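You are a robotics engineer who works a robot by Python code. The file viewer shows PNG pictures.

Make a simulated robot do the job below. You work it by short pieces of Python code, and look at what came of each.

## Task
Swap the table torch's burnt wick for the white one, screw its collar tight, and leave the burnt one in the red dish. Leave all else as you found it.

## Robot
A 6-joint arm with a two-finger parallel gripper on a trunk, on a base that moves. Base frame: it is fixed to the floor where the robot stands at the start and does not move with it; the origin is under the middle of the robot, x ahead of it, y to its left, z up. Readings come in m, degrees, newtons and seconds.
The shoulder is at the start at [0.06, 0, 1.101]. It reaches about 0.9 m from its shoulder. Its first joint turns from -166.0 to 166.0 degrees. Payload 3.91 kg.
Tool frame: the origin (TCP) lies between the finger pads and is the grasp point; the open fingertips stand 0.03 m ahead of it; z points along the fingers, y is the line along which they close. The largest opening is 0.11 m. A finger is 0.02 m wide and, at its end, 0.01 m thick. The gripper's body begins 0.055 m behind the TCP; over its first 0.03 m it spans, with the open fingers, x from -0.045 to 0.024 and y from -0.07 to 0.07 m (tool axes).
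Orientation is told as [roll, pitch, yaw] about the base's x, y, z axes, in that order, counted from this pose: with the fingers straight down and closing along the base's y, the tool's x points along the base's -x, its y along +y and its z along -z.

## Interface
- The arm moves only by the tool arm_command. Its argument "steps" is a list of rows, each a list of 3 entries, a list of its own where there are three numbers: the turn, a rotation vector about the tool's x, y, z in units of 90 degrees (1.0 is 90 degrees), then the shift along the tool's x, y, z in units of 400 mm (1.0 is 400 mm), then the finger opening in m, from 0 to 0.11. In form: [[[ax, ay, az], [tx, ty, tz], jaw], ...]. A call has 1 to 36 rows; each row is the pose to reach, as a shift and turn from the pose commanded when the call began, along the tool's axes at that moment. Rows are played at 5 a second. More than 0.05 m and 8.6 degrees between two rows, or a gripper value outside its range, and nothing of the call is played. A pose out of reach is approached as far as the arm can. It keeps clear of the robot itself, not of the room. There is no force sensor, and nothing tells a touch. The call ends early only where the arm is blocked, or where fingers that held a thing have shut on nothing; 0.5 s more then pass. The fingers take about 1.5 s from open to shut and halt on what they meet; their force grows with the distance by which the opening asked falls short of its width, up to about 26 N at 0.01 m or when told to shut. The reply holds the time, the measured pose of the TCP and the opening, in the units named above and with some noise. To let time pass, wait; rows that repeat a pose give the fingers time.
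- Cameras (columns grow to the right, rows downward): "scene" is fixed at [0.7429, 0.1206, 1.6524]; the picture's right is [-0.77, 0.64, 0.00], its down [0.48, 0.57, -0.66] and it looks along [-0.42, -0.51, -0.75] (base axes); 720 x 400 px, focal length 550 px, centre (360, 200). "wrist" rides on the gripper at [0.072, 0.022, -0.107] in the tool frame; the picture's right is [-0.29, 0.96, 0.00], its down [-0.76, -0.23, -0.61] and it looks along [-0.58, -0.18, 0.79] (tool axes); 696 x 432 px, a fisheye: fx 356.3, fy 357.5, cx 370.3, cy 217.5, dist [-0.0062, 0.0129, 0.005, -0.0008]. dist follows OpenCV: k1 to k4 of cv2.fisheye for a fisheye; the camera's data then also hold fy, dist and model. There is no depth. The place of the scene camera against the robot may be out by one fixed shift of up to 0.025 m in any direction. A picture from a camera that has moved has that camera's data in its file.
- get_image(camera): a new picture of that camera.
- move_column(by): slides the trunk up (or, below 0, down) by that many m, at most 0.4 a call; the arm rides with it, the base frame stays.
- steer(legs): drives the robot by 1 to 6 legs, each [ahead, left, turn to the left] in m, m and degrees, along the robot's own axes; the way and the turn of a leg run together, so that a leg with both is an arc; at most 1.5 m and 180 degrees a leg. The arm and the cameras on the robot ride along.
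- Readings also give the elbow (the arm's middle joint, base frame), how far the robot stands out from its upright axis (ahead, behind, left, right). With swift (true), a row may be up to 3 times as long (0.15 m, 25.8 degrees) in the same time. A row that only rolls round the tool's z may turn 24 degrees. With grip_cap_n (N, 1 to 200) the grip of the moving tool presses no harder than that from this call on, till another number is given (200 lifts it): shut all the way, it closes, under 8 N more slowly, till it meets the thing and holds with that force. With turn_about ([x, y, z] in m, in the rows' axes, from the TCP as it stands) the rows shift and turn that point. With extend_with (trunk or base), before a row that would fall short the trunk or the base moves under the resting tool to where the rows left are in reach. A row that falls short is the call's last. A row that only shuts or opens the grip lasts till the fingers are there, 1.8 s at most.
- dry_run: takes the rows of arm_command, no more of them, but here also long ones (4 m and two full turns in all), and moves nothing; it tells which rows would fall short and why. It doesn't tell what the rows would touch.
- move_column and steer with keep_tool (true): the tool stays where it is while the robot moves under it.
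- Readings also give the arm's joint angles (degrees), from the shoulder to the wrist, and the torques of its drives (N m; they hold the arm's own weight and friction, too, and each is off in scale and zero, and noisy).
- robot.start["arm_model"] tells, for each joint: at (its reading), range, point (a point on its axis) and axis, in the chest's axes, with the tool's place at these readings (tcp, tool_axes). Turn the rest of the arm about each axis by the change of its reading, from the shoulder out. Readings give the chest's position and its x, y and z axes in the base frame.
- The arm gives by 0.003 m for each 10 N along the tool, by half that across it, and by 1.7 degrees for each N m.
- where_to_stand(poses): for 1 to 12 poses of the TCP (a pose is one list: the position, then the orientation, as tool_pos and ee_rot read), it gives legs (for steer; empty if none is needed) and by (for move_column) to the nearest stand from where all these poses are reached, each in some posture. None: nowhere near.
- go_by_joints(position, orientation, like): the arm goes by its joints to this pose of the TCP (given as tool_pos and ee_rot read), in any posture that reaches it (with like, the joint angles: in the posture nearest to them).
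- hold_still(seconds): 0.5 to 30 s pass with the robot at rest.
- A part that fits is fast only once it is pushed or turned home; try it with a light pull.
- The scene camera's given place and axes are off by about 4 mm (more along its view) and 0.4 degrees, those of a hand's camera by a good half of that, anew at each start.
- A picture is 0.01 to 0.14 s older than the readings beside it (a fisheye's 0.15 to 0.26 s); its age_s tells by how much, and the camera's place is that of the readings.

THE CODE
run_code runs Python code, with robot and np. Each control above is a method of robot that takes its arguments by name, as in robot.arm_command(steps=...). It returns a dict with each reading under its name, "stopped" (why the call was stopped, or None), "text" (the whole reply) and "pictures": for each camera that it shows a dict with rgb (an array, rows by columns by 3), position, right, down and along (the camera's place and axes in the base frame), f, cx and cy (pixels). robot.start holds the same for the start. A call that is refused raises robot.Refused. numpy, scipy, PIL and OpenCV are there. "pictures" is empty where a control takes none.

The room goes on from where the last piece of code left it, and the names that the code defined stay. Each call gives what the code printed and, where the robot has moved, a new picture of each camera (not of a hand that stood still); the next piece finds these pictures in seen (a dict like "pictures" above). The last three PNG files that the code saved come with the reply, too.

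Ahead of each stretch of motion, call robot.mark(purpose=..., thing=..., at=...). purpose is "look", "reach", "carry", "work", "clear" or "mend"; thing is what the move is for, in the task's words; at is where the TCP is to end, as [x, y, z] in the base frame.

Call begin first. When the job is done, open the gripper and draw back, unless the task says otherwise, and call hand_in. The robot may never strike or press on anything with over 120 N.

Request:
begin()

```text
The code runs in /workdir/runs/start0.
t: 0.0
tool_pos: [0.1928, -0.267, 1.2082]
ee_rot: [0.0, -0.1, 0.0]
gripper_width: 0.1101
joint angles: [63.5, -0.9, 0.0, 94.4, 0.0, 86.5, -63.5]
joint torques: [0.46, -6.04, 0.39, -7.22, -0.06, 0.05, 0.01]
elbow: [0.0443, 0.0316, 1.4636]
trunk travel left (down, up): [-0.541, 0.049]
robot x, y, heading: [0.0024, 0.0009, -0.1]
stands out: [0.296, 0.296, 0.296, 0.337]
chest position: [-0.001, -0.0004, 1.1011]
chest axes: [[1.0, 0.0, 0.0001], [0.0, 1.0, -0.0001], [-0.0001, 0.0001, 1.0]]
at 0 s; pictures: scene, wrist
```

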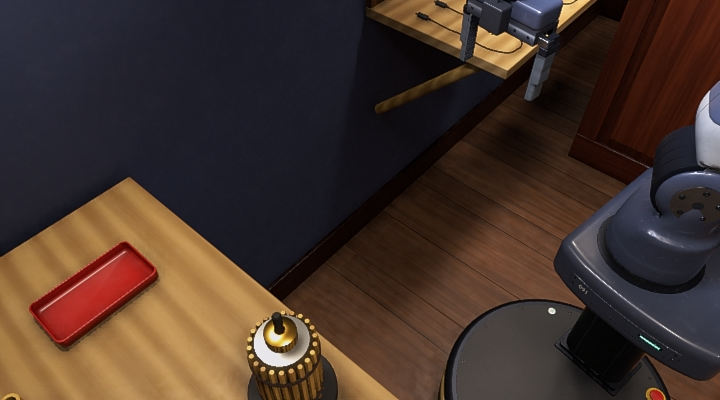

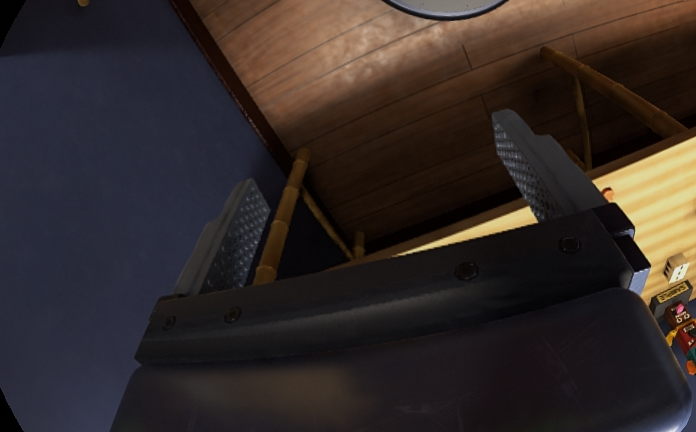

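```python
from PIL import Image
s=robot.start
print({k:v for k,v in s.items() if k not in('pictures',)})
for c,p in s['pictures'].items():
    print(c,{k:v for k,v in p.items() if k!='rgb'})
im=Image.fromarray(s['pictures']['scene']['rgb'])
im.resize((1440,800),Image.LANCZOS).save('a.png')
im.crop((220,290,360,400)).resize((1120,880),Image.LANCZOS).save('b.png')
Image.fromarray(s['pictures']['wrist']['rgb']).resize((1392,864),Image.LANCZOS).save('c.png')
```

```text
{'stopped': None, 'text': 't: 0.0\ntool_pos: [0.1928, -0.267, 1.2082]\nee_rot: [0.0, -0.1, 0.0]\ngripper_width: 0.1101\njoint angles: [63.5, -0.9, 0.0, 94.4, 0.0, 86.5, -63.5]\njoint torques: [0.46, -6.04, 0.39, -7.22, -0.06, 0.05, 0.01]\nelbow: [0.0443, 0.0316, 1.4636]\ntrunk travel left (down, up): [-0.541, 0.049]\nrobot x, y, heading: [0.0024, 0.0009, -0.1]\nstands out: [0.296, 0.296, 0.296, 0.337]\nchest position: [-0.001, -0.0004, 1.1011]\nchest axes: [[1.0, 0.0, 0.0001], [0.0, 1.0, -0.0001], [-0.0001, 0.0001, 1.0]]', 't': 0.0, 'tool_pos': [0.1928, -0.267, 1.2082], 'ee_rot': [0.0, -0.1, 0.0], 'gripper_width': 0.1101, 'joint angles': [63.5, -0.9, 0.0, 94.4, 0.0, 86.5, -63.5], 'joint torques': [0.46, -6.04, 0.39, -7.22, -0.06, 0.05, 0.01], 'elbow': [0.0443, 0.0316, 1.4636], 'trunk travel left (down, up)': [-0.541, 0.049], 'robot x, y, heading': [0.0024, 0.0009, -0.1], 'stands out': [0.296, 0.296, 0.296, 0.337], 'chest position': [-0.001, -0.0004, 1.1011], 'chest axes': [[1.0, 0.0, 0.0001], [0.0, 1.0, -0.0001], [-0.0001, 0.0001, 1.0]], 'arm_model': {'at': [63.45, -0.85, 0.0, 94.4, 0.0, 86.45, -63.45], 'range': [[-164.0, 164.0], [-84.0, 118.0], [0.0, 0.0], [2.0, 152.0], [-164.0, 164.0], [-115.0, 115.0], [-172.0, 172.0]], 'point': [[0.0601, -0.0001, -0.1655], [0.0601, -0.0001, 0.0002], [0.0594, 0.0013, 0.1093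], [0.0443, 0.0315, 0.3637], [0.0915, -0.0628, 0.3271], [0.1934, -0.2668, 0.3129], [0.1934, -0.2668, 0.2429]], 'axis': [[-0.0001, 0.0001, -1.0], [0.8945, 0.447, -0.0001], [0.0, 0.0, 0.0], [0.8945, 0.447, -0.0001], [0.4461, -0.8928, -0.062], [0.8945, 0.447, -0.0001], [-0.0001, 0.0, -1.0]], 'slides': [False, False, False, False, False, False, False], 'tcp': [0.1934, -0.2668, 0.1079], 'tool_axes': [[-1.0, 0.0, 0.0001], [0.0, 1.0, 0.0], [-0.0001, 0.0, -1.0]]}}
scene {'position': array([0.7429, 0.1206, 1.6524]), 'right': array([-0.7686,  0.6397,  0.    ]), 'down': array([ 0.4786,  0.575 , -0.6636]), 'along': array([-0.4245, -0.51  , -0.7481]), 'f': 549.5, 'cx': 360.0, 'cy': 200.0, 'age_s': 0.032}
wrist {'position': array([ 0.1217, -0.2442,  1.3154]), 'right': array([ 0.2903,  0.957 , -0.0018]), 'down': array([ 0.7608, -0.2297,  0.607 ]), 'along': array([ 0.5805, -0.1776, -0.7947]), 'f': 356.3, 'cx': 370.3, 'cy': 217.5, 'fy': 357.5, 'dist': array([-0.0062,  0.0129,  0.005 , -0.0008]), 'model': 'fisheye', 'age_s': 0.238}
at 0 s; pictures: a.png, b.png, c.png
```

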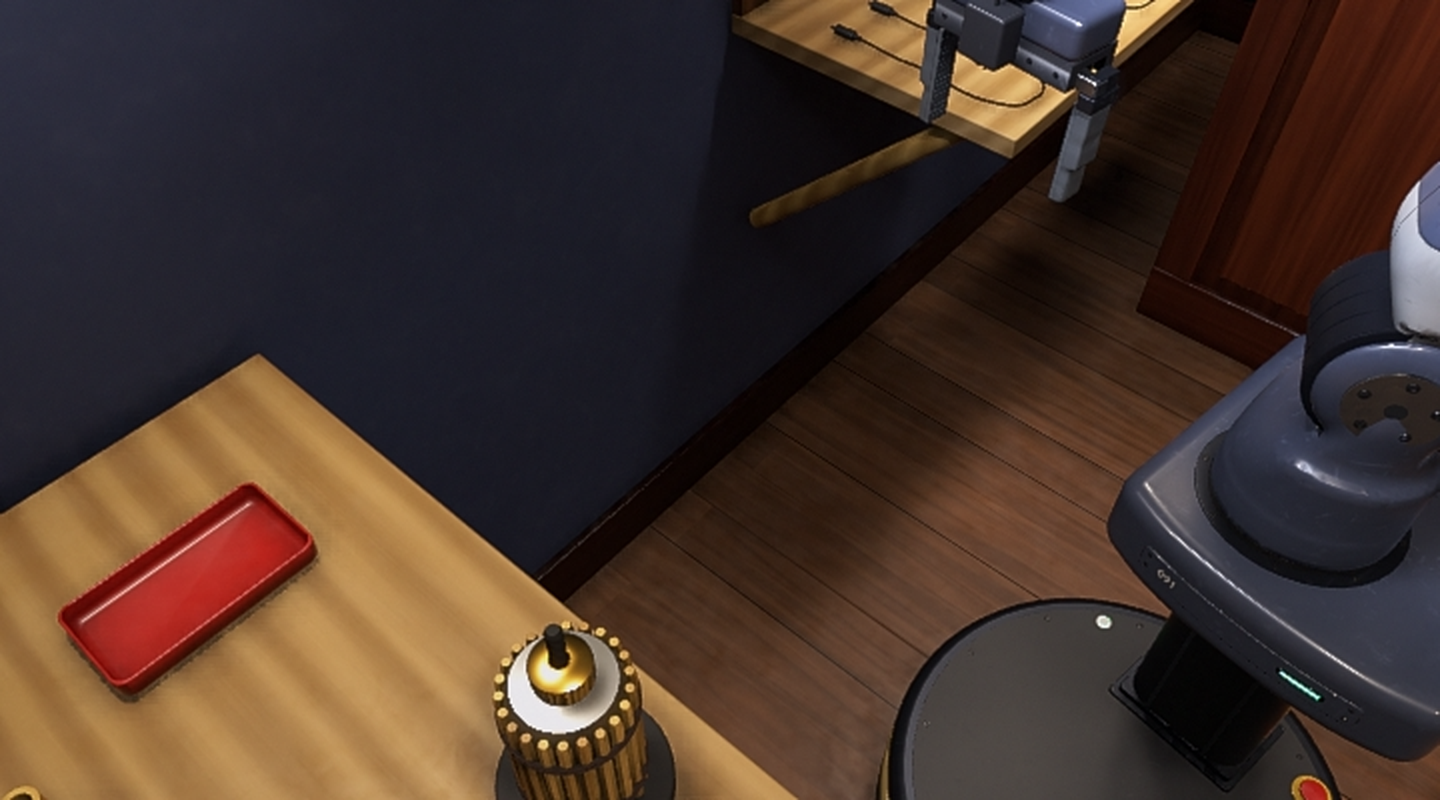

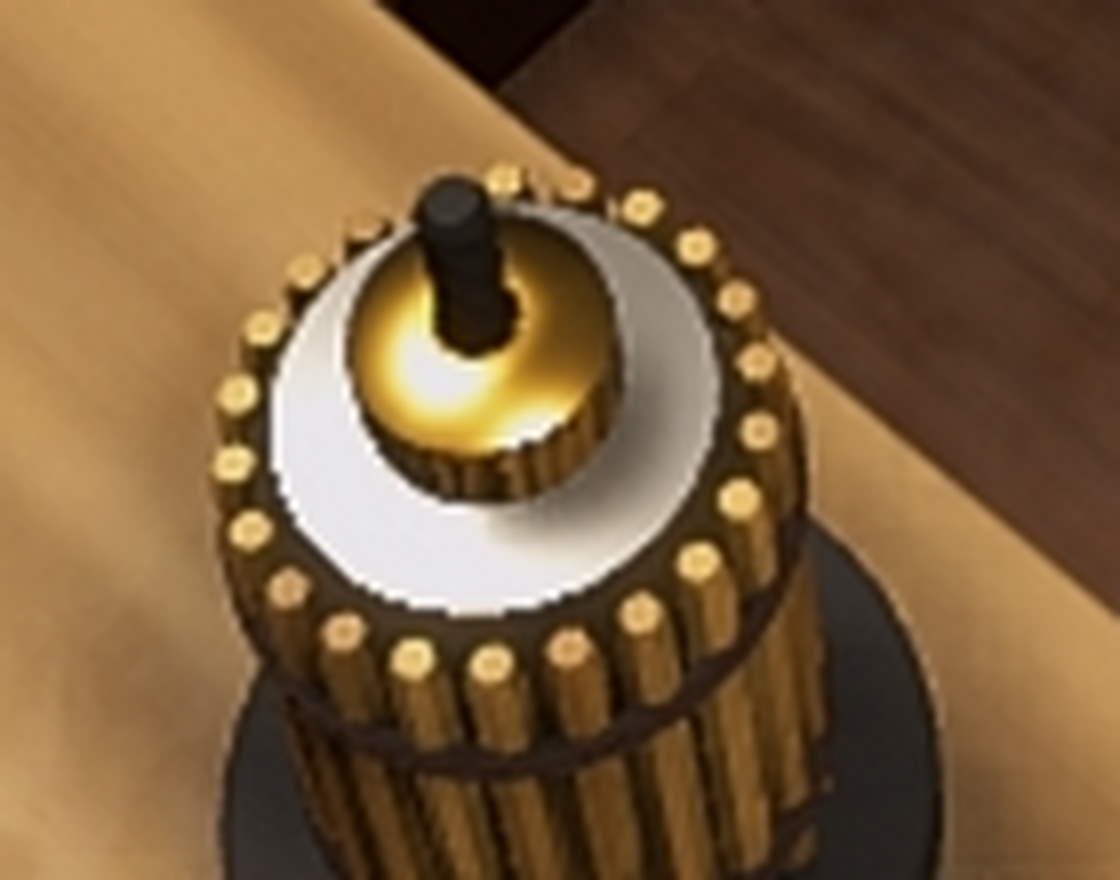

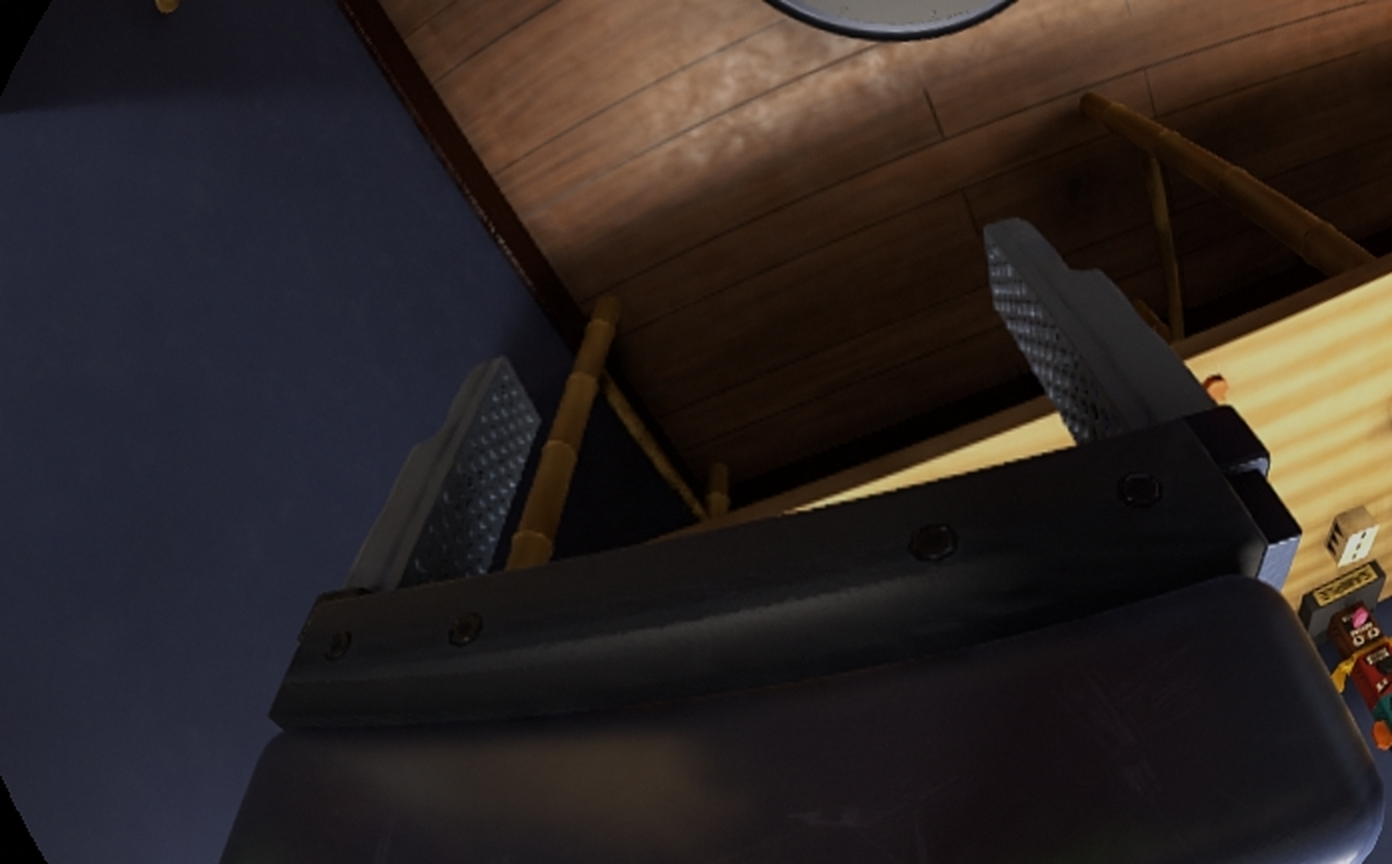

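```python
import cv2
from scipy.spatial.transform import Rotation as Rot
def ray(p,u,v):
    if p.get('model')=='fisheye':
        K=np.array([[p['f'],0,p['cx']],[0,p['fy'],p['cy']],[0,0,1.]])
        xd=(u-p['cx'])/p['f']; yd=(v-p['cy'])/p['fy']
        td=np.hypot(xd,yd); t=td; k=p['dist']
        for _ in range(20):
            t=td/(1+k[0]*t**2+k[1]*t**4+k[2]*t**6+k[3]*t**8)
        s_=np.sin(t)/max(td,1e-9)
        c=np.array([xd*s_,yd*s_,np.cos(t)])
    else:
        c=np.array([(u-p['cx'])/p['f'],(v-p['cy'])/p['f'],1])
    d=c[0]*np.array(p['right'])+c[1]*np.array(p['down'])+c[2]*np.array(p['along'])
    return np.array(p['position']),d/np.linalg.norm(d)
def proj(p,X):
    X=np.atleast_2d(X)-np.array(p['position'])
    x=X@np.array(p['right']);y=X@np.array(p['down']);z=X@np.array(p['along'])
    if p.get('model')=='fisheye':
        r=np.hypot(x,y);t=np.arctan2(r,z);k=p['dist']
        td=t*(1+k[0]*t**2+k[1]*t**4+k[2]*t**6+k[3]*t**8)
        return np.stack([p['cx']+p['f']*td*x/r,p['cy']+p['fy']*td*y/r],1)
    return np.stack([p['cx']+p['f']*x/z,p['cy']+p['f']*y/z],1)
def onz(p,u,v,z):
    o,d=ray(p,u,v); return o+d*(z-o[2])/d[2]
def tri(obs):
    A=np.zeros((3,3));b=np.zeros(3)
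    for p,u,v in obs:
        o,d=ray(p,u,v);M=np.eye(3)-np.outer(d,d);A+=M;b+=M@o
    X=np.linalg.solve(A,b)
    return X,[np.round(proj(p,X)[0]-[u,v],1) for p,u,v in obs]
S0=s['pictures']['scene'];W0=s['pictures']['wrist']
np.set_printoptions(precision=4,suppress=True)
for z in (0.7,0.75,0.8,0.85,0.9,0.95,1.0):
    print(z,'edge scene',onz(S0,130,177,z),onz(S0,398,399,z),'wrist',onz(W0,392,257,z),onz(W0,690,139,z))
    print('   dish',onz(S0,94,295,z),'base',onz(S0,293,388,z), 'holder', onz(S0,10,398,z))
print(onz(S0,285,300,0),onz(S0,560,65,0))
```

```text
0.7 edge scene [ 0.5805 -0.9396  0.7   ] [ 0.4497 -0.1275  0.7   ] wrist [ 0.6994 -0.3665  0.7   ] [0.5667 0.4482 0.7   ]
   dish [ 0.7763 -0.6744  0.7   ] base [ 0.5798 -0.2616  0.7   ] holder [ 0.972  -0.5646  0.7   ]
0.75 edge scene [ 0.589  -0.8839  0.75  ] [ 0.4651 -0.1145  0.75  ] wrist [ 0.6524 -0.3565  0.75  ] [0.5306 0.3919 0.75  ]
   dish [ 0.7746 -0.6327  0.75  ] base [ 0.5883 -0.2415  0.75  ] holder [ 0.96   -0.5286  0.75  ]
0.8 edge scene [ 0.5976 -0.8282  0.8   ] [ 0.4805 -0.1015  0.8   ] wrist [ 0.6055 -0.3466  0.8   ] [0.4944 0.3357 0.8   ]
   dish [ 0.7728 -0.591   0.8   ] base [ 0.5969 -0.2214  0.8   ] holder [ 0.948  -0.4927  0.8   ]
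0.85 edge scene [ 0.6061 -0.7726  0.85  ] [ 0.4958 -0.0885  0.85  ] wrist [ 0.5586 -0.3367  0.85  ] [0.4582 0.2794 0.85  ]
   dish [ 0.7711 -0.5492  0.85  ] base [ 0.6054 -0.2014  0.85  ] holder [ 0.9359 -0.4567  0.85  ]
0.9 edge scene [ 0.6146 -0.7169  0.9   ] [ 0.5112 -0.0754  0.9   ] wrist [ 0.5116 -0.3267  0.9   ] [0.4221 0.2232 0.9   ]
   dish [ 0.7693 -0.5075  0.9   ] base [ 0.614  -0.1813  0.9   ] holder [ 0.9239 -0.4207  0.9   ]
0.95 edge scene [ 0.6231 -0.6613  0.95  ] [ 0.5266 -0.0624  0.95  ] wrist [ 0.4647 -0.3168  0.95  ] [0.3859 0.1669 0.95  ]
   dish [ 0.7676 -0.4657  0.95  ] base [ 0.6226 -0.1612  0.95  ] holder [ 0.9119 -0.3848  0.95  ]
1.0 edge scene [ 0.6317 -0.6056  1.    ] [ 0.542  -0.0494  1.    ] wrist [ 0.4178 -0.3069  1.    ] [0.3498 0.1107 1.    ]
   dish [ 0.7658 -0.424   1.    ] base [ 0.6311 -0.1412  1.    ] holder [ 0.8999 -0.3488  1.    ]
[ 0.3007 -0.8164  0.    ] [-1.5782 -1.0612  0.    ]
at 0 s; pictures: none, as the robot has not moved
```

```python
print('legs',onz(W0,303,150,0),onz(W0,545,49,0),onz(W0,359,233,0))
print('wall base',onz(W0,190,0,0),onz(W0,290,150,0),onz(S0,285,300,0),onz(S0,440,158,0))
# wall plane
a=np.radians(9.2);n=np.array([-np.sin(a),np.cos(a),0]);p0=np.array([0.30,-0.83,0])
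def onpl(p,u,v,p0,n):
    o,d=ray(p,u,v);return o+d*((p0-o)@n)/(d@n)
c=onpl(S0,367,9,p0,n);print('shelf',c,onpl(S0,378,108,p0,n),onz(S0,506,71,c[2]))
print('cabinet',onz(S0,569,155,0),onz(S0,627,184,0))
for z in (0.88,0.92): print('chest',onz(S0,562,243,z),onz(S0,700,370,z))
for z in (1.0,1.02,1.04,1.06,1.08,1.1): print(z,onz(S0,276.5,315,z),onz(S0,280,331.5,z),onz(S0,282,342,z))
print('base',onz(S0,293,388,.87))
print('dish',[onz(S0,u,v,.885) for u,v in((125,241),(159,273),(65,348),(28,308))])
print(robot.where_to_stand(poses=[[0.609,-0.193,1.05,0,0,0],[0.609,-0.193,1.25,0,0,0],[0.77,-0.533,0.92,0,0,0],[0.93,-0.44,1.0,0,0,0],[0.93,-0.44,1.15,0,0,0]]))
im.crop((0,360,80,400)).resize((960,480),Image.LANCZOS).save('b.png')
```

```text
legs [ 0.6657 -0.7035  0.    ] [0.4963 0.3451 0.    ] [ 1.1563 -0.6174  0.    ]
wall base [-0.0828 -0.8858  0.    ] [ 0.6481 -0.7562  0.    ] [ 0.3007 -0.8164  0.    ] [-0.6147 -0.9713  0.    ]
shelf [-0.1305 -0.8997  0.9   ] [-0.1893 -0.9092  0.5316] [-0.1984 -0.4828  0.9   ]
cabinet [-1.0578 -0.6268  0.    ] [-1.098 -0.369  0.   ]
chest [ 0.0964 -0.1013  0.88  ] [0.1337 0.1722 0.88  ]
chest [ 0.1299 -0.0898  0.92  ] [0.1652 0.1695 0.92  ]
1.0 [ 0.5902 -0.2375  1.    ] [ 0.6004 -0.2143  1.    ] [ 0.6069 -0.2002  1.    ]
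1.02 [ 0.5949 -0.2265  1.02  ] [ 0.6048 -0.204   1.02  ] [ 0.6111 -0.1904  1.02  ]
1.04 [ 0.5996 -0.2156  1.04  ] [ 0.6092 -0.1938  1.04  ] [ 0.6152 -0.1806  1.04  ]
1.06 [ 0.6043 -0.2046  1.06  ] [ 0.6135 -0.1835  1.06  ] [ 0.6194 -0.1707  1.06  ]
1.08 [ 0.609  -0.1936  1.08  ] [ 0.6179 -0.1732  1.08  ] [ 0.6236 -0.1609  1.08  ]
1.1 [ 0.6136 -0.1826  1.1   ] [ 0.6223 -0.163   1.1   ] [ 0.6277 -0.151   1.1   ]
base [ 0.6089 -0.1933  0.87  ]
dish [array([ 0.6851, -0.592 ,  0.885 ]), array([ 0.6697, -0.492 ,  0.885 ]), array([ 0.8398, -0.4578,  0.885 ]), array([ 0.8599, -0.5638,  0.885 ])]
{'stopped': None, 'text': 'legs: [[0.3, -0.375, 0.0]]\nby: 0.0', 'legs': [[0.3, -0.375, 0.0]], 'by': 0.0, 'pictures': {}}
at 0 s; pictures: scene, wrist, b.png
```

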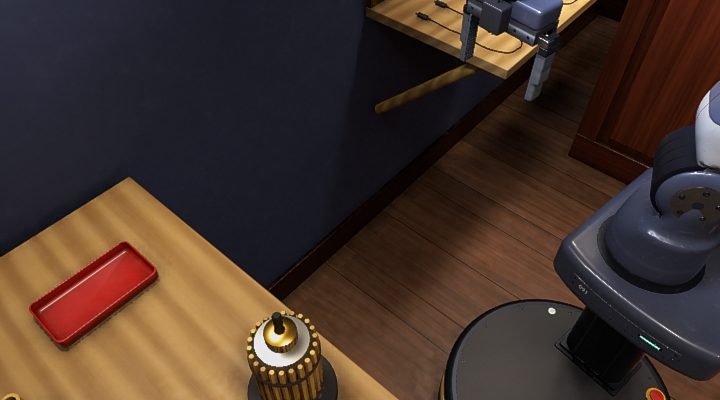

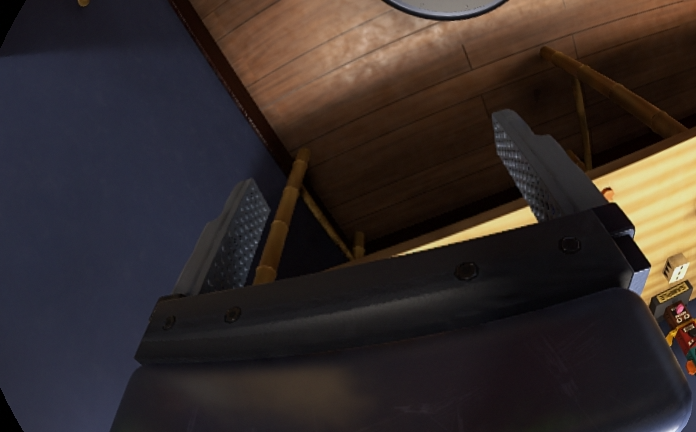

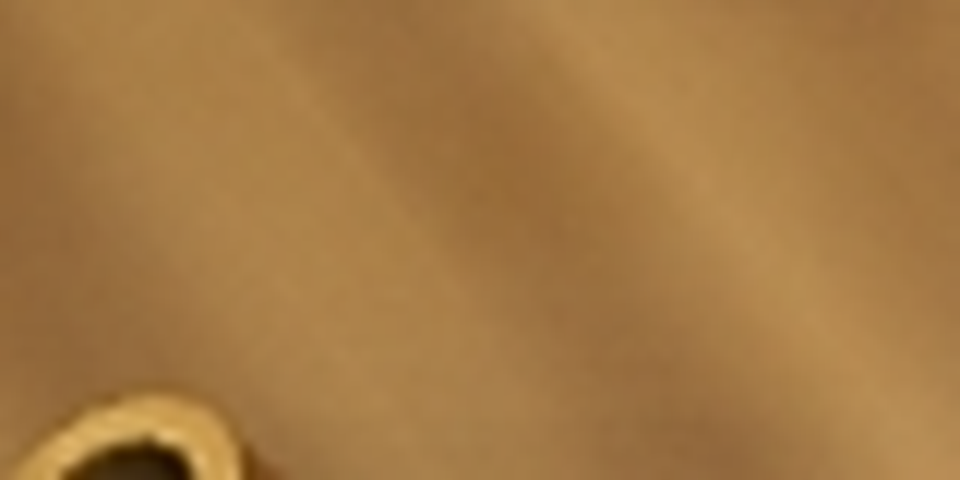

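```python
robot.mark(purpose="reach",thing="table torch",at=[0.443,-0.517,1.208])
r=robot.steer(legs=[[0.25,-0.25,0]])
print(r['text'])
```

```text
t: 2.4
tool_pos: [0.4434, -0.5182, 1.2092]
ee_rot: [0.0, -0.1, 0.0]
gripper_width: 0.1101
joint angles: [63.4, -0.9, 0.0, 94.4, 0.0, 86.5, -63.4]
joint torques: [0.69, -6.26, 0.28, -7.0, 0.02, -0.04, -0.03]
elbow: [0.2956, -0.2218, 1.4639]
trunk travel left (down, up): [-0.541, 0.049]
robot x, y, heading: [0.2547, -0.2495, 0.1]
stands out: [0.296, 0.296, 0.296, 0.336]
chest position: [0.2499, -0.2511, 1.1009]
chest axes: [[1.0, 0.0, 0.0003], [0.0, 1.0, -0.0003], [-0.0003, 0.0003, 1.0]]
at 2 s; pictures: scene, wrist
```

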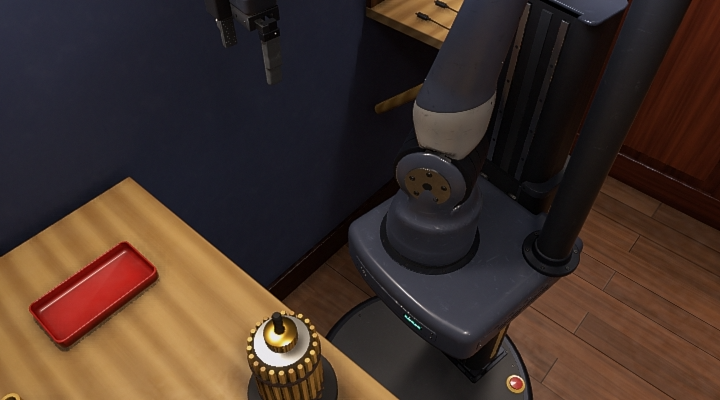

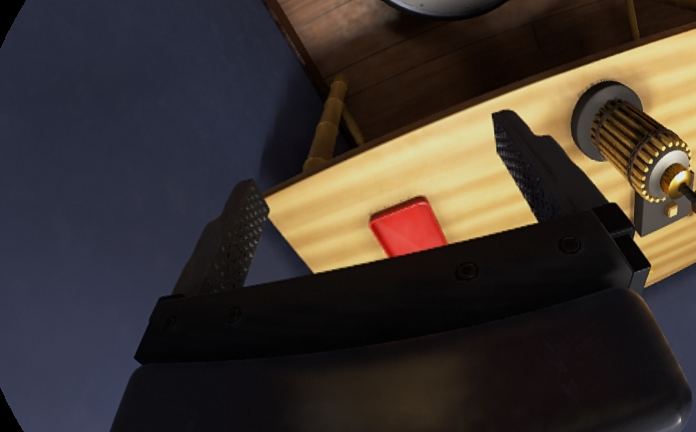

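```python
W1=seen['wrist'];S1=seen['scene']
Image.fromarray(W1['rgb']).crop((556,70,696,250)).resize((840,1080),Image.LANCZOS).save('a.png')
R0=np.diag([-1.,1,-1])
def Rof(rpy): return Rot.from_euler('xyz',rpy,degrees=True).as_matrix()@R0
def state(n=6):
    P=[];Q=[];G=[]
    for i in range(n):
        r=robot.get_image(camera='wrist');P.append(r['tool_pos']);Q.append(Rof(r['ee_rot']));G.append(r['gripper_width'])
    return np.mean(P,0),Rot.from_matrix(np.array(Q)).mean().as_matrix(),np.mean(G),r
r=robot.get_image(camera='wrist');print(r['text'])
print(tri([(S1,280,331.5),(W1,682,184)]))
print(tri([(S1,125,241),(W1,370,215)]),tri([(S1,159,273),(W1,426,196)]))
```

```text
taken
(array([ 0.6172, -0.1923,  1.0516]), [array([-5.9,  0.1]), array([ 2.9, -5.2])])
(array([ 0.6847, -0.5929,  0.8834]), [array([0.3, 0.2]), array([-0.2,  0.3])]) (array([ 0.672 , -0.5001,  0.8807]), [array([-2.7, -0.9]), array([ 1.4, -2.8])])
at 2 s; pictures: a.png
```

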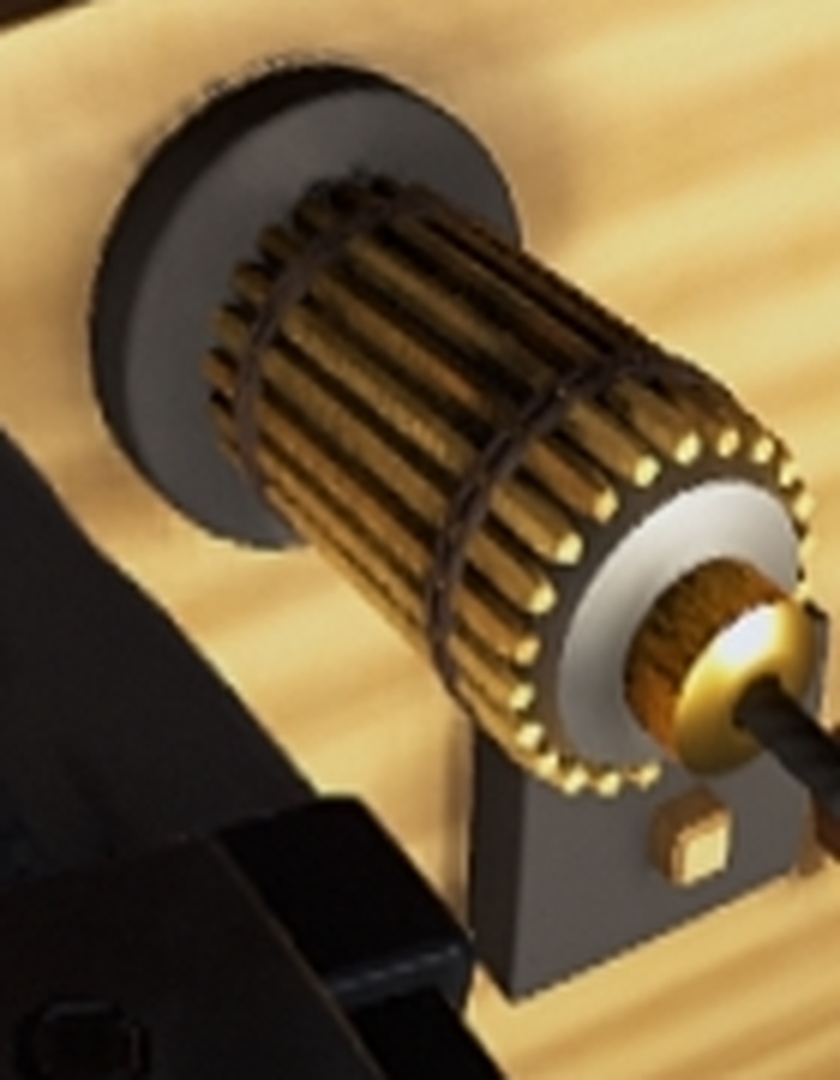

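```python
from scipy.spatial.transform import Slerp
cur={'p':np.array([0.4434,-0.5182,1.2092]),'R':Rof([0,0,0]),'g':0.11}
def rows_from(poses):
    p0,Rc=cur['p'],cur['R'];rows=[]
    for p,R,g in poses:
        rv=Rot.from_matrix(Rc.T@R).as_rotvec()/(np.pi/2)
        rows.append([rv.tolist(),(Rc.T@(np.array(p)-p0)/0.4).tolist(),float(g)])
    return rows
def plan(wps,step=0.04,ang=7.5):
    p,R,g=cur['p'],cur['R'],cur['g'];out=[]
    for w in wps:
        p1=np.array(w[0],float);R1=w[1] if w[1] is not None else R;g1=w[2] if w[2] is not None else g
        st=w[3] if len(w)>3 else step
        rv=Rot.from_matrix(R.T@R1).as_rotvec()
        n=max(1,int(np.ceil(np.linalg.norm(p1-p)/st-1e-6)),int(np.ceil(np.degrees(np.linalg.norm(rv))/ang-1e-6)))
        for i in range(1,n+1):
            t=i/n;out.append((p+(p1-p)*t,R@Rot.from_rotvec(rv*t).as_matrix(),g+(g1-g)*t))
        p,R,g=p1,R1,g1
    return out
def play(poses,**kw):
    r=robot.arm_command(steps=rows_from(poses),**kw)
    if r['stopped'] is None:
        cur['p'],cur['R'],cur['g']=np.array(poses[-1][0]),poses[-1][1],poses[-1][2]
    else:
        cur['p'],cur['R'],cur['g']=np.array(r['tool_pos']),Rof(r['ee_rot']),poses[-1][2]
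        print(r['text'])
    print('t',r['t'],'stopped',r['stopped'],'pos',r['tool_pos'],'cmd',np.round(poses[-1][0],4),'rot',r['ee_rot'],'w',r['gripper_width'])
    print('  q',r['joint angles'],'tau',r['joint torques'],'chest',r['chest position'])
    return r
def go(wps,step=0.04,ang=7.5,**kw): return play(plan(wps,step,ang),**kw)
def pic(c='wrist'): return robot.get_image(camera=c)['pictures'][c]
def crop(p,box,sc,name):
    im=Image.fromarray(p['rgb'] if isinstance(p,dict) else p).crop(box);im.resize((im.width*sc,im.height*sc),Image.LANCZOS).save(name)
robot.mark(purpose="reach",thing="torch collar",at=[0.61,-0.215,1.21])
r=go([([0.61,-0.215,1.21],Rof([0,-18,0]),None)])
W2=pic();crop(W2,(0,0,696,432),2,'a.png')
```

```text
t 3.7 stopped None pos [0.5111, -0.393, 1.21] cmd [ 0.61  -0.215  1.21 ] rot [-0.2, -7.4, -0.1] w 0.1101
  q [39.0, -12.8, 0.0, 103.9, 4.5, 83.0, -39.2] tau [0.91, -1.66, 0.28, -7.25, 0.15, -0.1, -0.03] chest [0.25, -0.251, 1.1009]
at 4 s; pictures: scene, wrist, a.png
```

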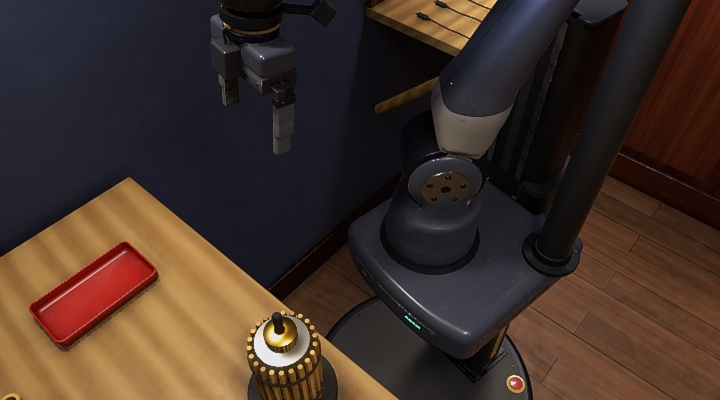

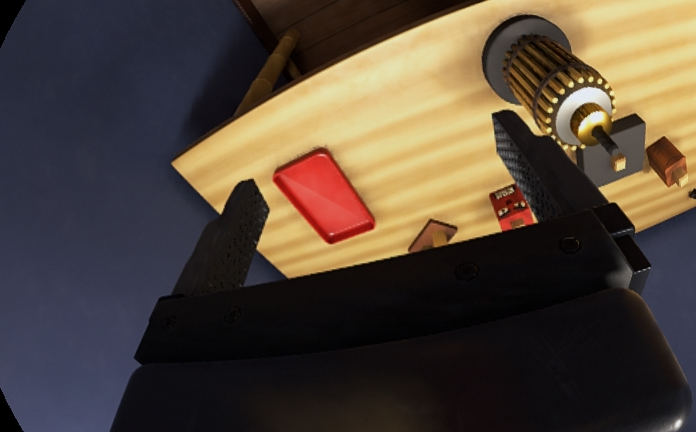

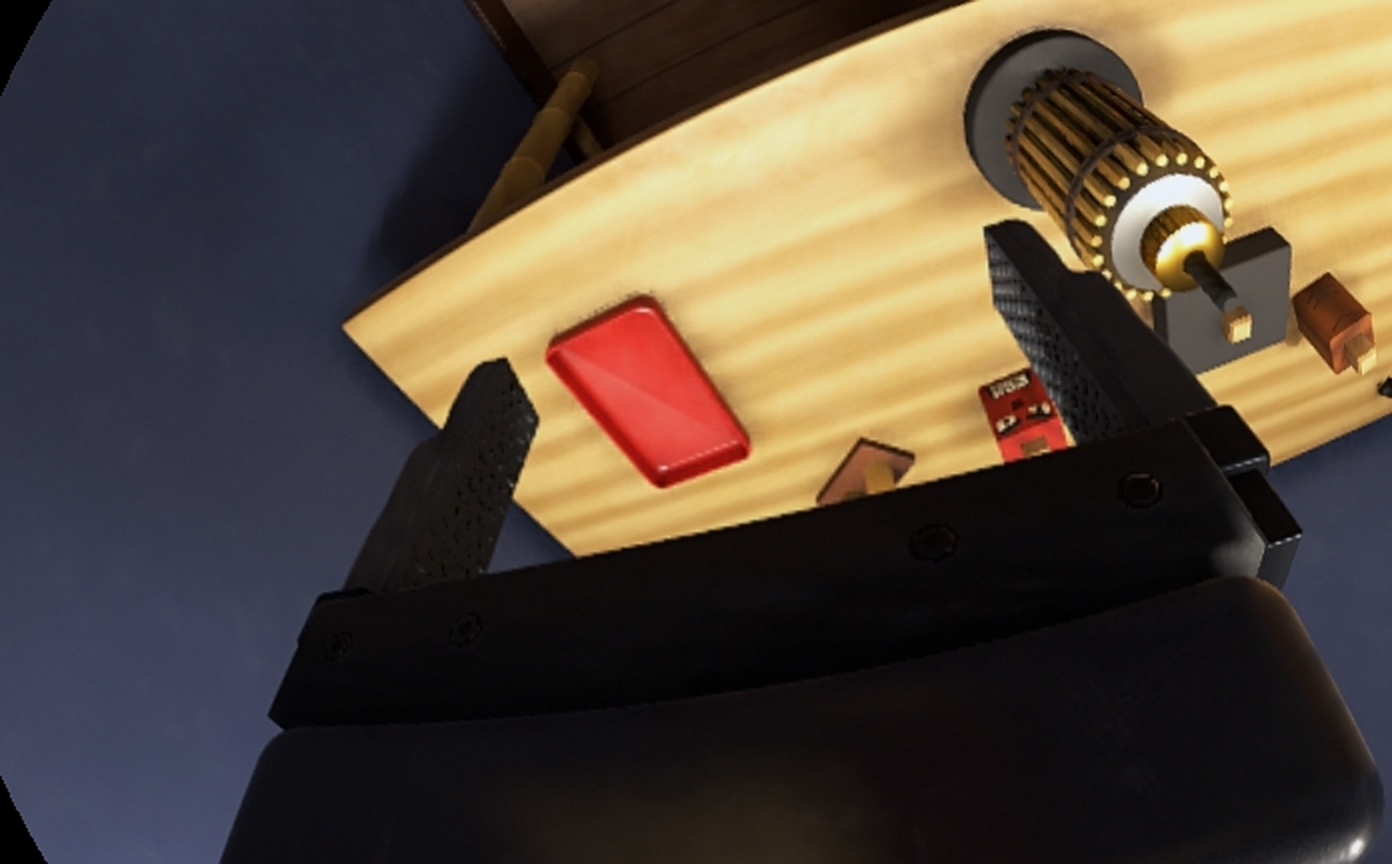

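```python
print(r['text'])
cur['p']=np.array(r['tool_pos']);cur['R']=Rof(r['ee_rot'])
print(robot.dry_run(steps=rows_from(plan([([0.61,-0.215,1.21],Rof([0,-18,0]),None)])))['text'])
print(robot.dry_run(steps=rows_from(plan([([0.61,-0.215,1.21],Rof([0,0,0]),None),([0.615,-0.19,1.03],Rof([0,0,0]),None)])))['text'])
print(robot.dry_run(steps=rows_from(plan([([0.66,-0.25,1.21],Rof([0,-12,0]),None)])))['text'])
```

```text
t: 3.7
tool_pos: [0.5111, -0.393, 1.21]
ee_rot: [-0.2, -7.4, -0.1]
gripper_width: 0.1101
joint angles: [39.0, -12.8, 0.0, 103.9, 4.5, 83.0, -39.2]
joint torques: [0.91, -1.66, 0.28, -7.25, 0.15, -0.1, -0.03]
elbow: [0.2234, -0.1783, 1.4468]
out of reach, approached as far as the arm can: row 4 (row 4: the arm would meet the robot's body; short by 0.012 m and 1.0 degrees)
joints allow a turn about the tool's z of: [210.0, -130.0]
trunk travel left (down, up): [-0.541, 0.049]
robot x, y, heading: [0.2546, -0.2495, 0.1]
stands out: [0.3, 0.296, 0.296, 0.296]
chest position: [0.25, -0.251, 1.1009]
chest axes: [[1.0, 0.0, 0.0002], [0.0, 1.0, -0.0004], [-0.0002, 0.0004, 1.0]]
would fall short: row 1, 2, 3, 4, 5, 6 (row 1: the arm would meet the robot's body; short by 0.034 m and 2.0 degrees; another posture of the arm reaches the last pose; with extend_with the robot looks for a place from which the rows are in reach)
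would fall short: row 1, 2, 3, 4, 5, 6, 7, 8, 9, 10, 11 (row 1: the arm would meet the robot's body; short by 0.033 m and 1.0 degrees; another posture of the arm reaches the last pose; with extend_with the robot looks for a place from which the rows are in reach)
would fall short: row 1, 2, 3, 4, 5, 6 (row 1: the arm would meet the robot's body; short by 0.032 m and 1.0 degrees; another posture of the arm reaches the last pose; with extend_with the robot looks for a place from which the rows are in reach)
at 4 s; pictures: scene, wrist
```

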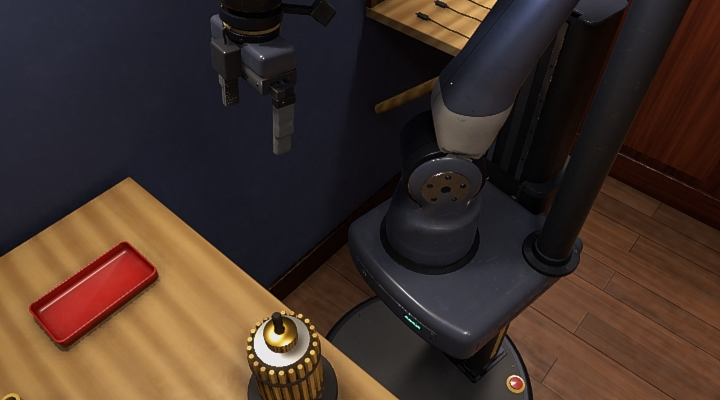

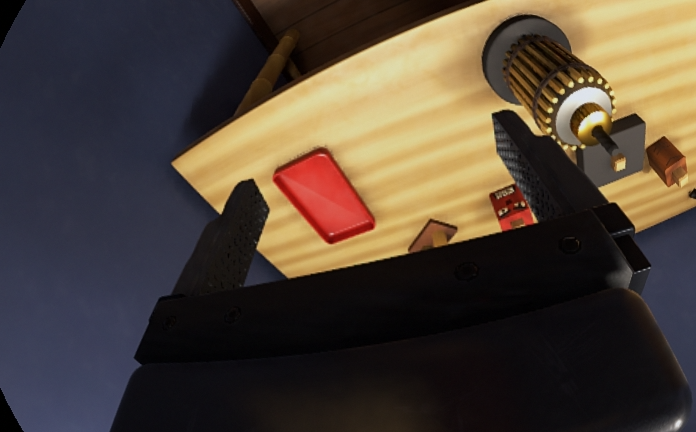

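```python
def play(poses,check=True,**kw):
    rows=rows_from(poses)
    if check:
        t=robot.dry_run(steps=rows)['text']
        if 'would fall short' in t and 'row' in t.split('would fall short')[1][:8]:
            raise RuntimeError(t)
    r=robot.arm_command(steps=rows,**kw)
    if r['stopped'] is None and 'out of reach' not in r['text']:
        cur['p'],cur['R'],cur['g']=np.array(poses[-1][0]),poses[-1][1],poses[-1][2]
    else:
        cur['p'],cur['R'],cur['g']=np.array(r['tool_pos']),Rof(r['ee_rot']),poses[-1][2]
        print(r['text'])
    print('t',r['t'],'stopped',r['stopped'],'pos',r['tool_pos'],'cmd',np.round(poses[-1][0],4),'rot',r['ee_rot'],'w',r['gripper_width'])
    print('  q',r['joint angles'],'tau',r['joint torques'],'chest',r['chest position'])
    return r
def dry(wps): print(robot.dry_run(steps=rows_from(plan(wps)))['text'])
dry([([0.63,-0.36,1.21],Rof([0,-12,0]),None)])
dry([([0.63,-0.36,1.21],Rof([0,-12,0]),None),([0.615,-0.19,1.15],Rof([0,0,0]),None),([0.615,-0.19,1.03],Rof([0,0,0]),None),([0.615,-0.19,1.26],Rof([0,0,0]),None)])
dry([([0.66,-0.33,1.21],Rof([0,-12,0]),None),([0.615,-0.19,1.15],Rof([0,0,0]),None)])
print(tri([(W1,682,184),(W2,596,129)]))
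print('holder',onz(W2,435,241,0.88))
```

```text
every row is in reach
every row is in reach
every row is in reach
(array([ 0.6186, -0.2038,  1.0593]), [array([-0.2,  1.5]), array([ 0.2, -1.8])])
holder [ 0.9296 -0.384   0.88  ]
at 4 s; pictures: scene, wrist
```

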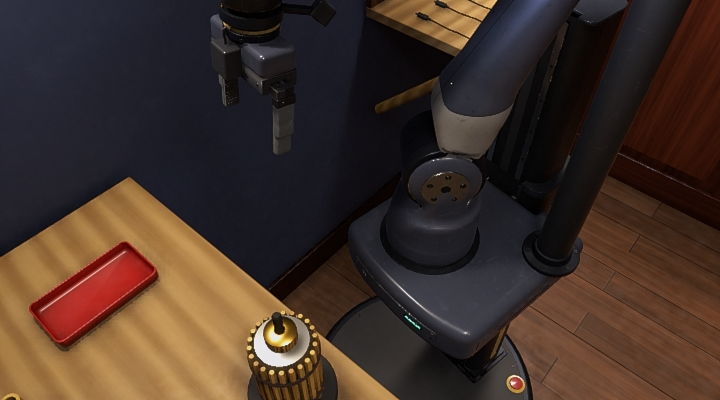

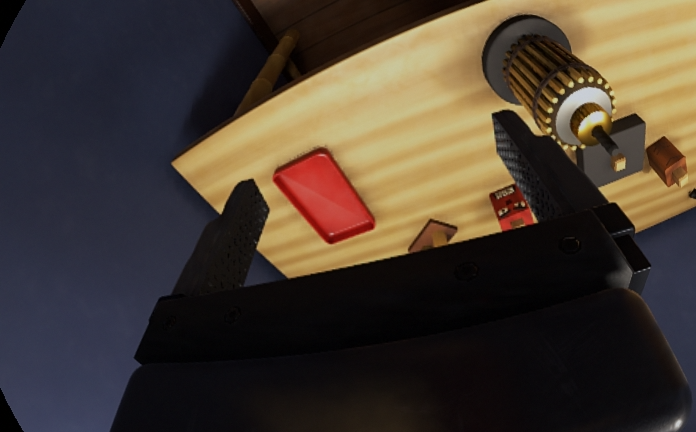

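```python
robot.mark(purpose="reach",thing="torch collar",at=[0.67,-0.32,1.21])
r=go([([0.67,-0.32,1.21],Rof([0,-16,0]),None)])
W3=pic();crop(W3,(0,0,696,432),2,'a.png')
```

```text
t 5.8 stopped None pos [0.6681, -0.3203, 1.2098] cmd [ 0.67 -0.32  1.21] rot [0.0, -15.8, -0.1] w 0.1101
  q [12.8, 1.3, 0.0, 93.6, 3.8, 69.6, -13.6] tau [0.71, -7.29, 0.28, -7.35, 0.12, -0.21, -0.03] chest [0.2504, -0.251, 1.1009]
at 6 s; pictures: scene, wrist, a.png
```

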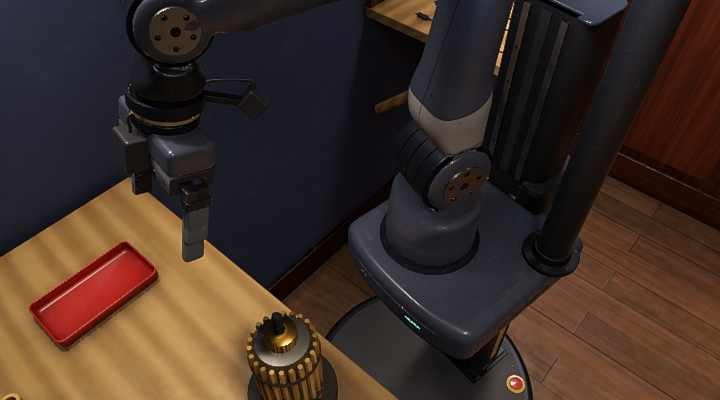

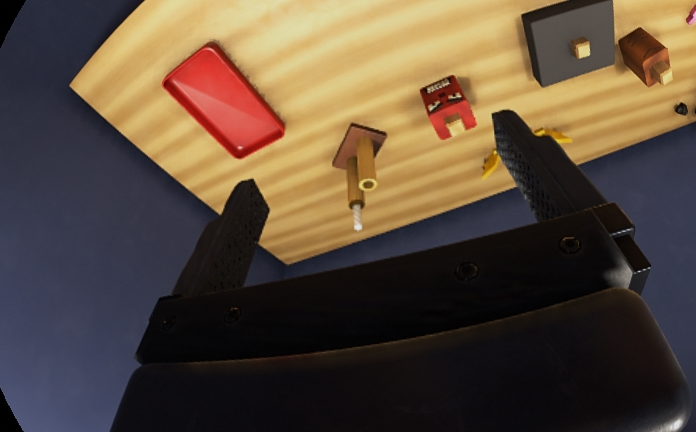

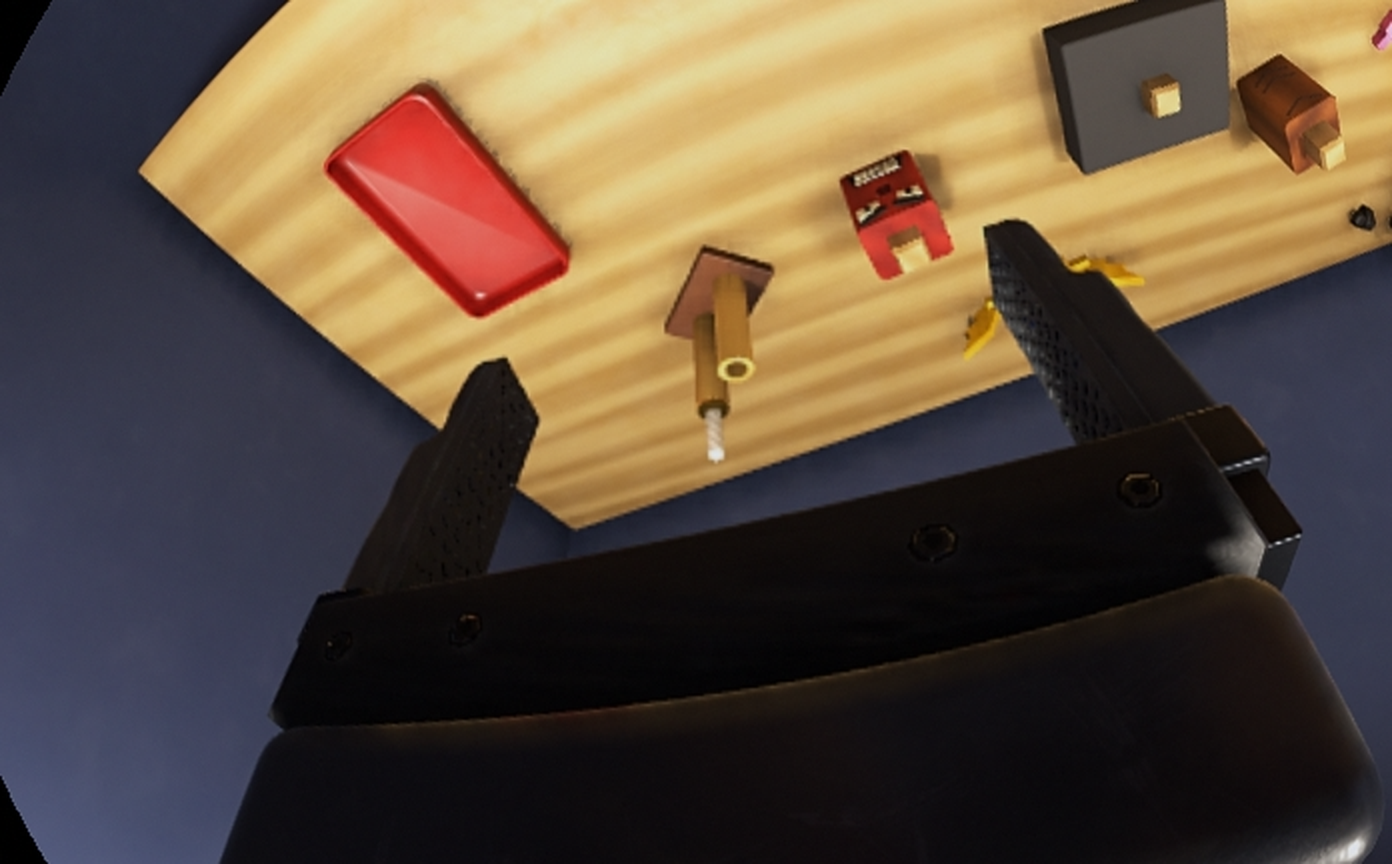

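```python
def avgpic(c='wrist',n=6):
    ps=[pic(c) for _ in range(n)]
    p=dict(ps[0])
    p['rgb']=np.mean([q['rgb'].astype(float) for q in ps],0).round().astype(np.uint8)
    for k in('position','right','down','along'): p[k]=np.mean([q[k] for q in ps],0)
    p['sd']=np.std([q['position'] for q in ps],0)
    return p
W3=avgpic();S3=avgpic('scene');print(W3['sd'],W3['position'])
crop(W3,(310,110,410,245),8,'a.png')
crop(W2,(540,60,650,185),8,'b.png')
crop(S3,(240,300,330,400),10,'c.png')
print(tri([(W3,368,184),(S3,9,400)]))
for a_,b_ in(((352,123),(431,219)),((387,133),(457,227))):
    print(tri([(W3,*a_),(W2,*b_)]))
print(tri([(W3,70,86),(W2,171,163)]))
print([onz(W3,u,v,0.88) for u,v in((365,143),(355,161))])
for z in(0.96,0.98,1.0,1.02,1.04):print(z,onz(W3,368,184,z),onz(W3,357,204,z),onz(W3,358,228,z))
```

```text
[0. 0. 0.] [ 0.5715 -0.2989  1.294 ]
(array([ 0.911 , -0.3729,  0.9699]), [array([ 1.5, -2.5]), array([-2.9, -1.5])])
(array([ 0.8846, -0.383 ,  0.868 ]), [array([ 0.6, -0.9]), array([-0.5,  0.7])])
(array([ 0.9251, -0.3393,  0.8639]), [array([ 0.5, -0.6]), array([-0.4,  0.5])])
(array([ 0.629 , -0.766 ,  0.8566]), [array([ 0.6, -1.4]), array([-0.7,  1.2])])
[array([ 0.9204, -0.3755,  0.88  ]), array([ 0.951 , -0.4015,  0.88  ])]
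0.96 [ 0.9256 -0.3785  0.96  ] [ 0.9609 -0.4061  0.96  ] [ 1.0187 -0.4232  0.96  ]
0.98 [ 0.9044 -0.3738  0.98  ] [ 0.9376 -0.3997  0.98  ] [ 0.9919 -0.4158  0.98  ]
1.0 [ 0.8832 -0.369   1.    ] [ 0.9143 -0.3932  1.    ] [ 0.9651 -0.4083  1.    ]
1.02 [ 0.862  -0.3642  1.02  ] [ 0.891  -0.3868  1.02  ] [ 0.9383 -0.4009  1.02  ]
1.04 [ 0.8408 -0.3595  1.04  ] [ 0.8677 -0.3804  1.04  ] [ 0.9116 -0.3935  1.04  ]
at 6 s; pictures: a.png, b.png, c.png
```

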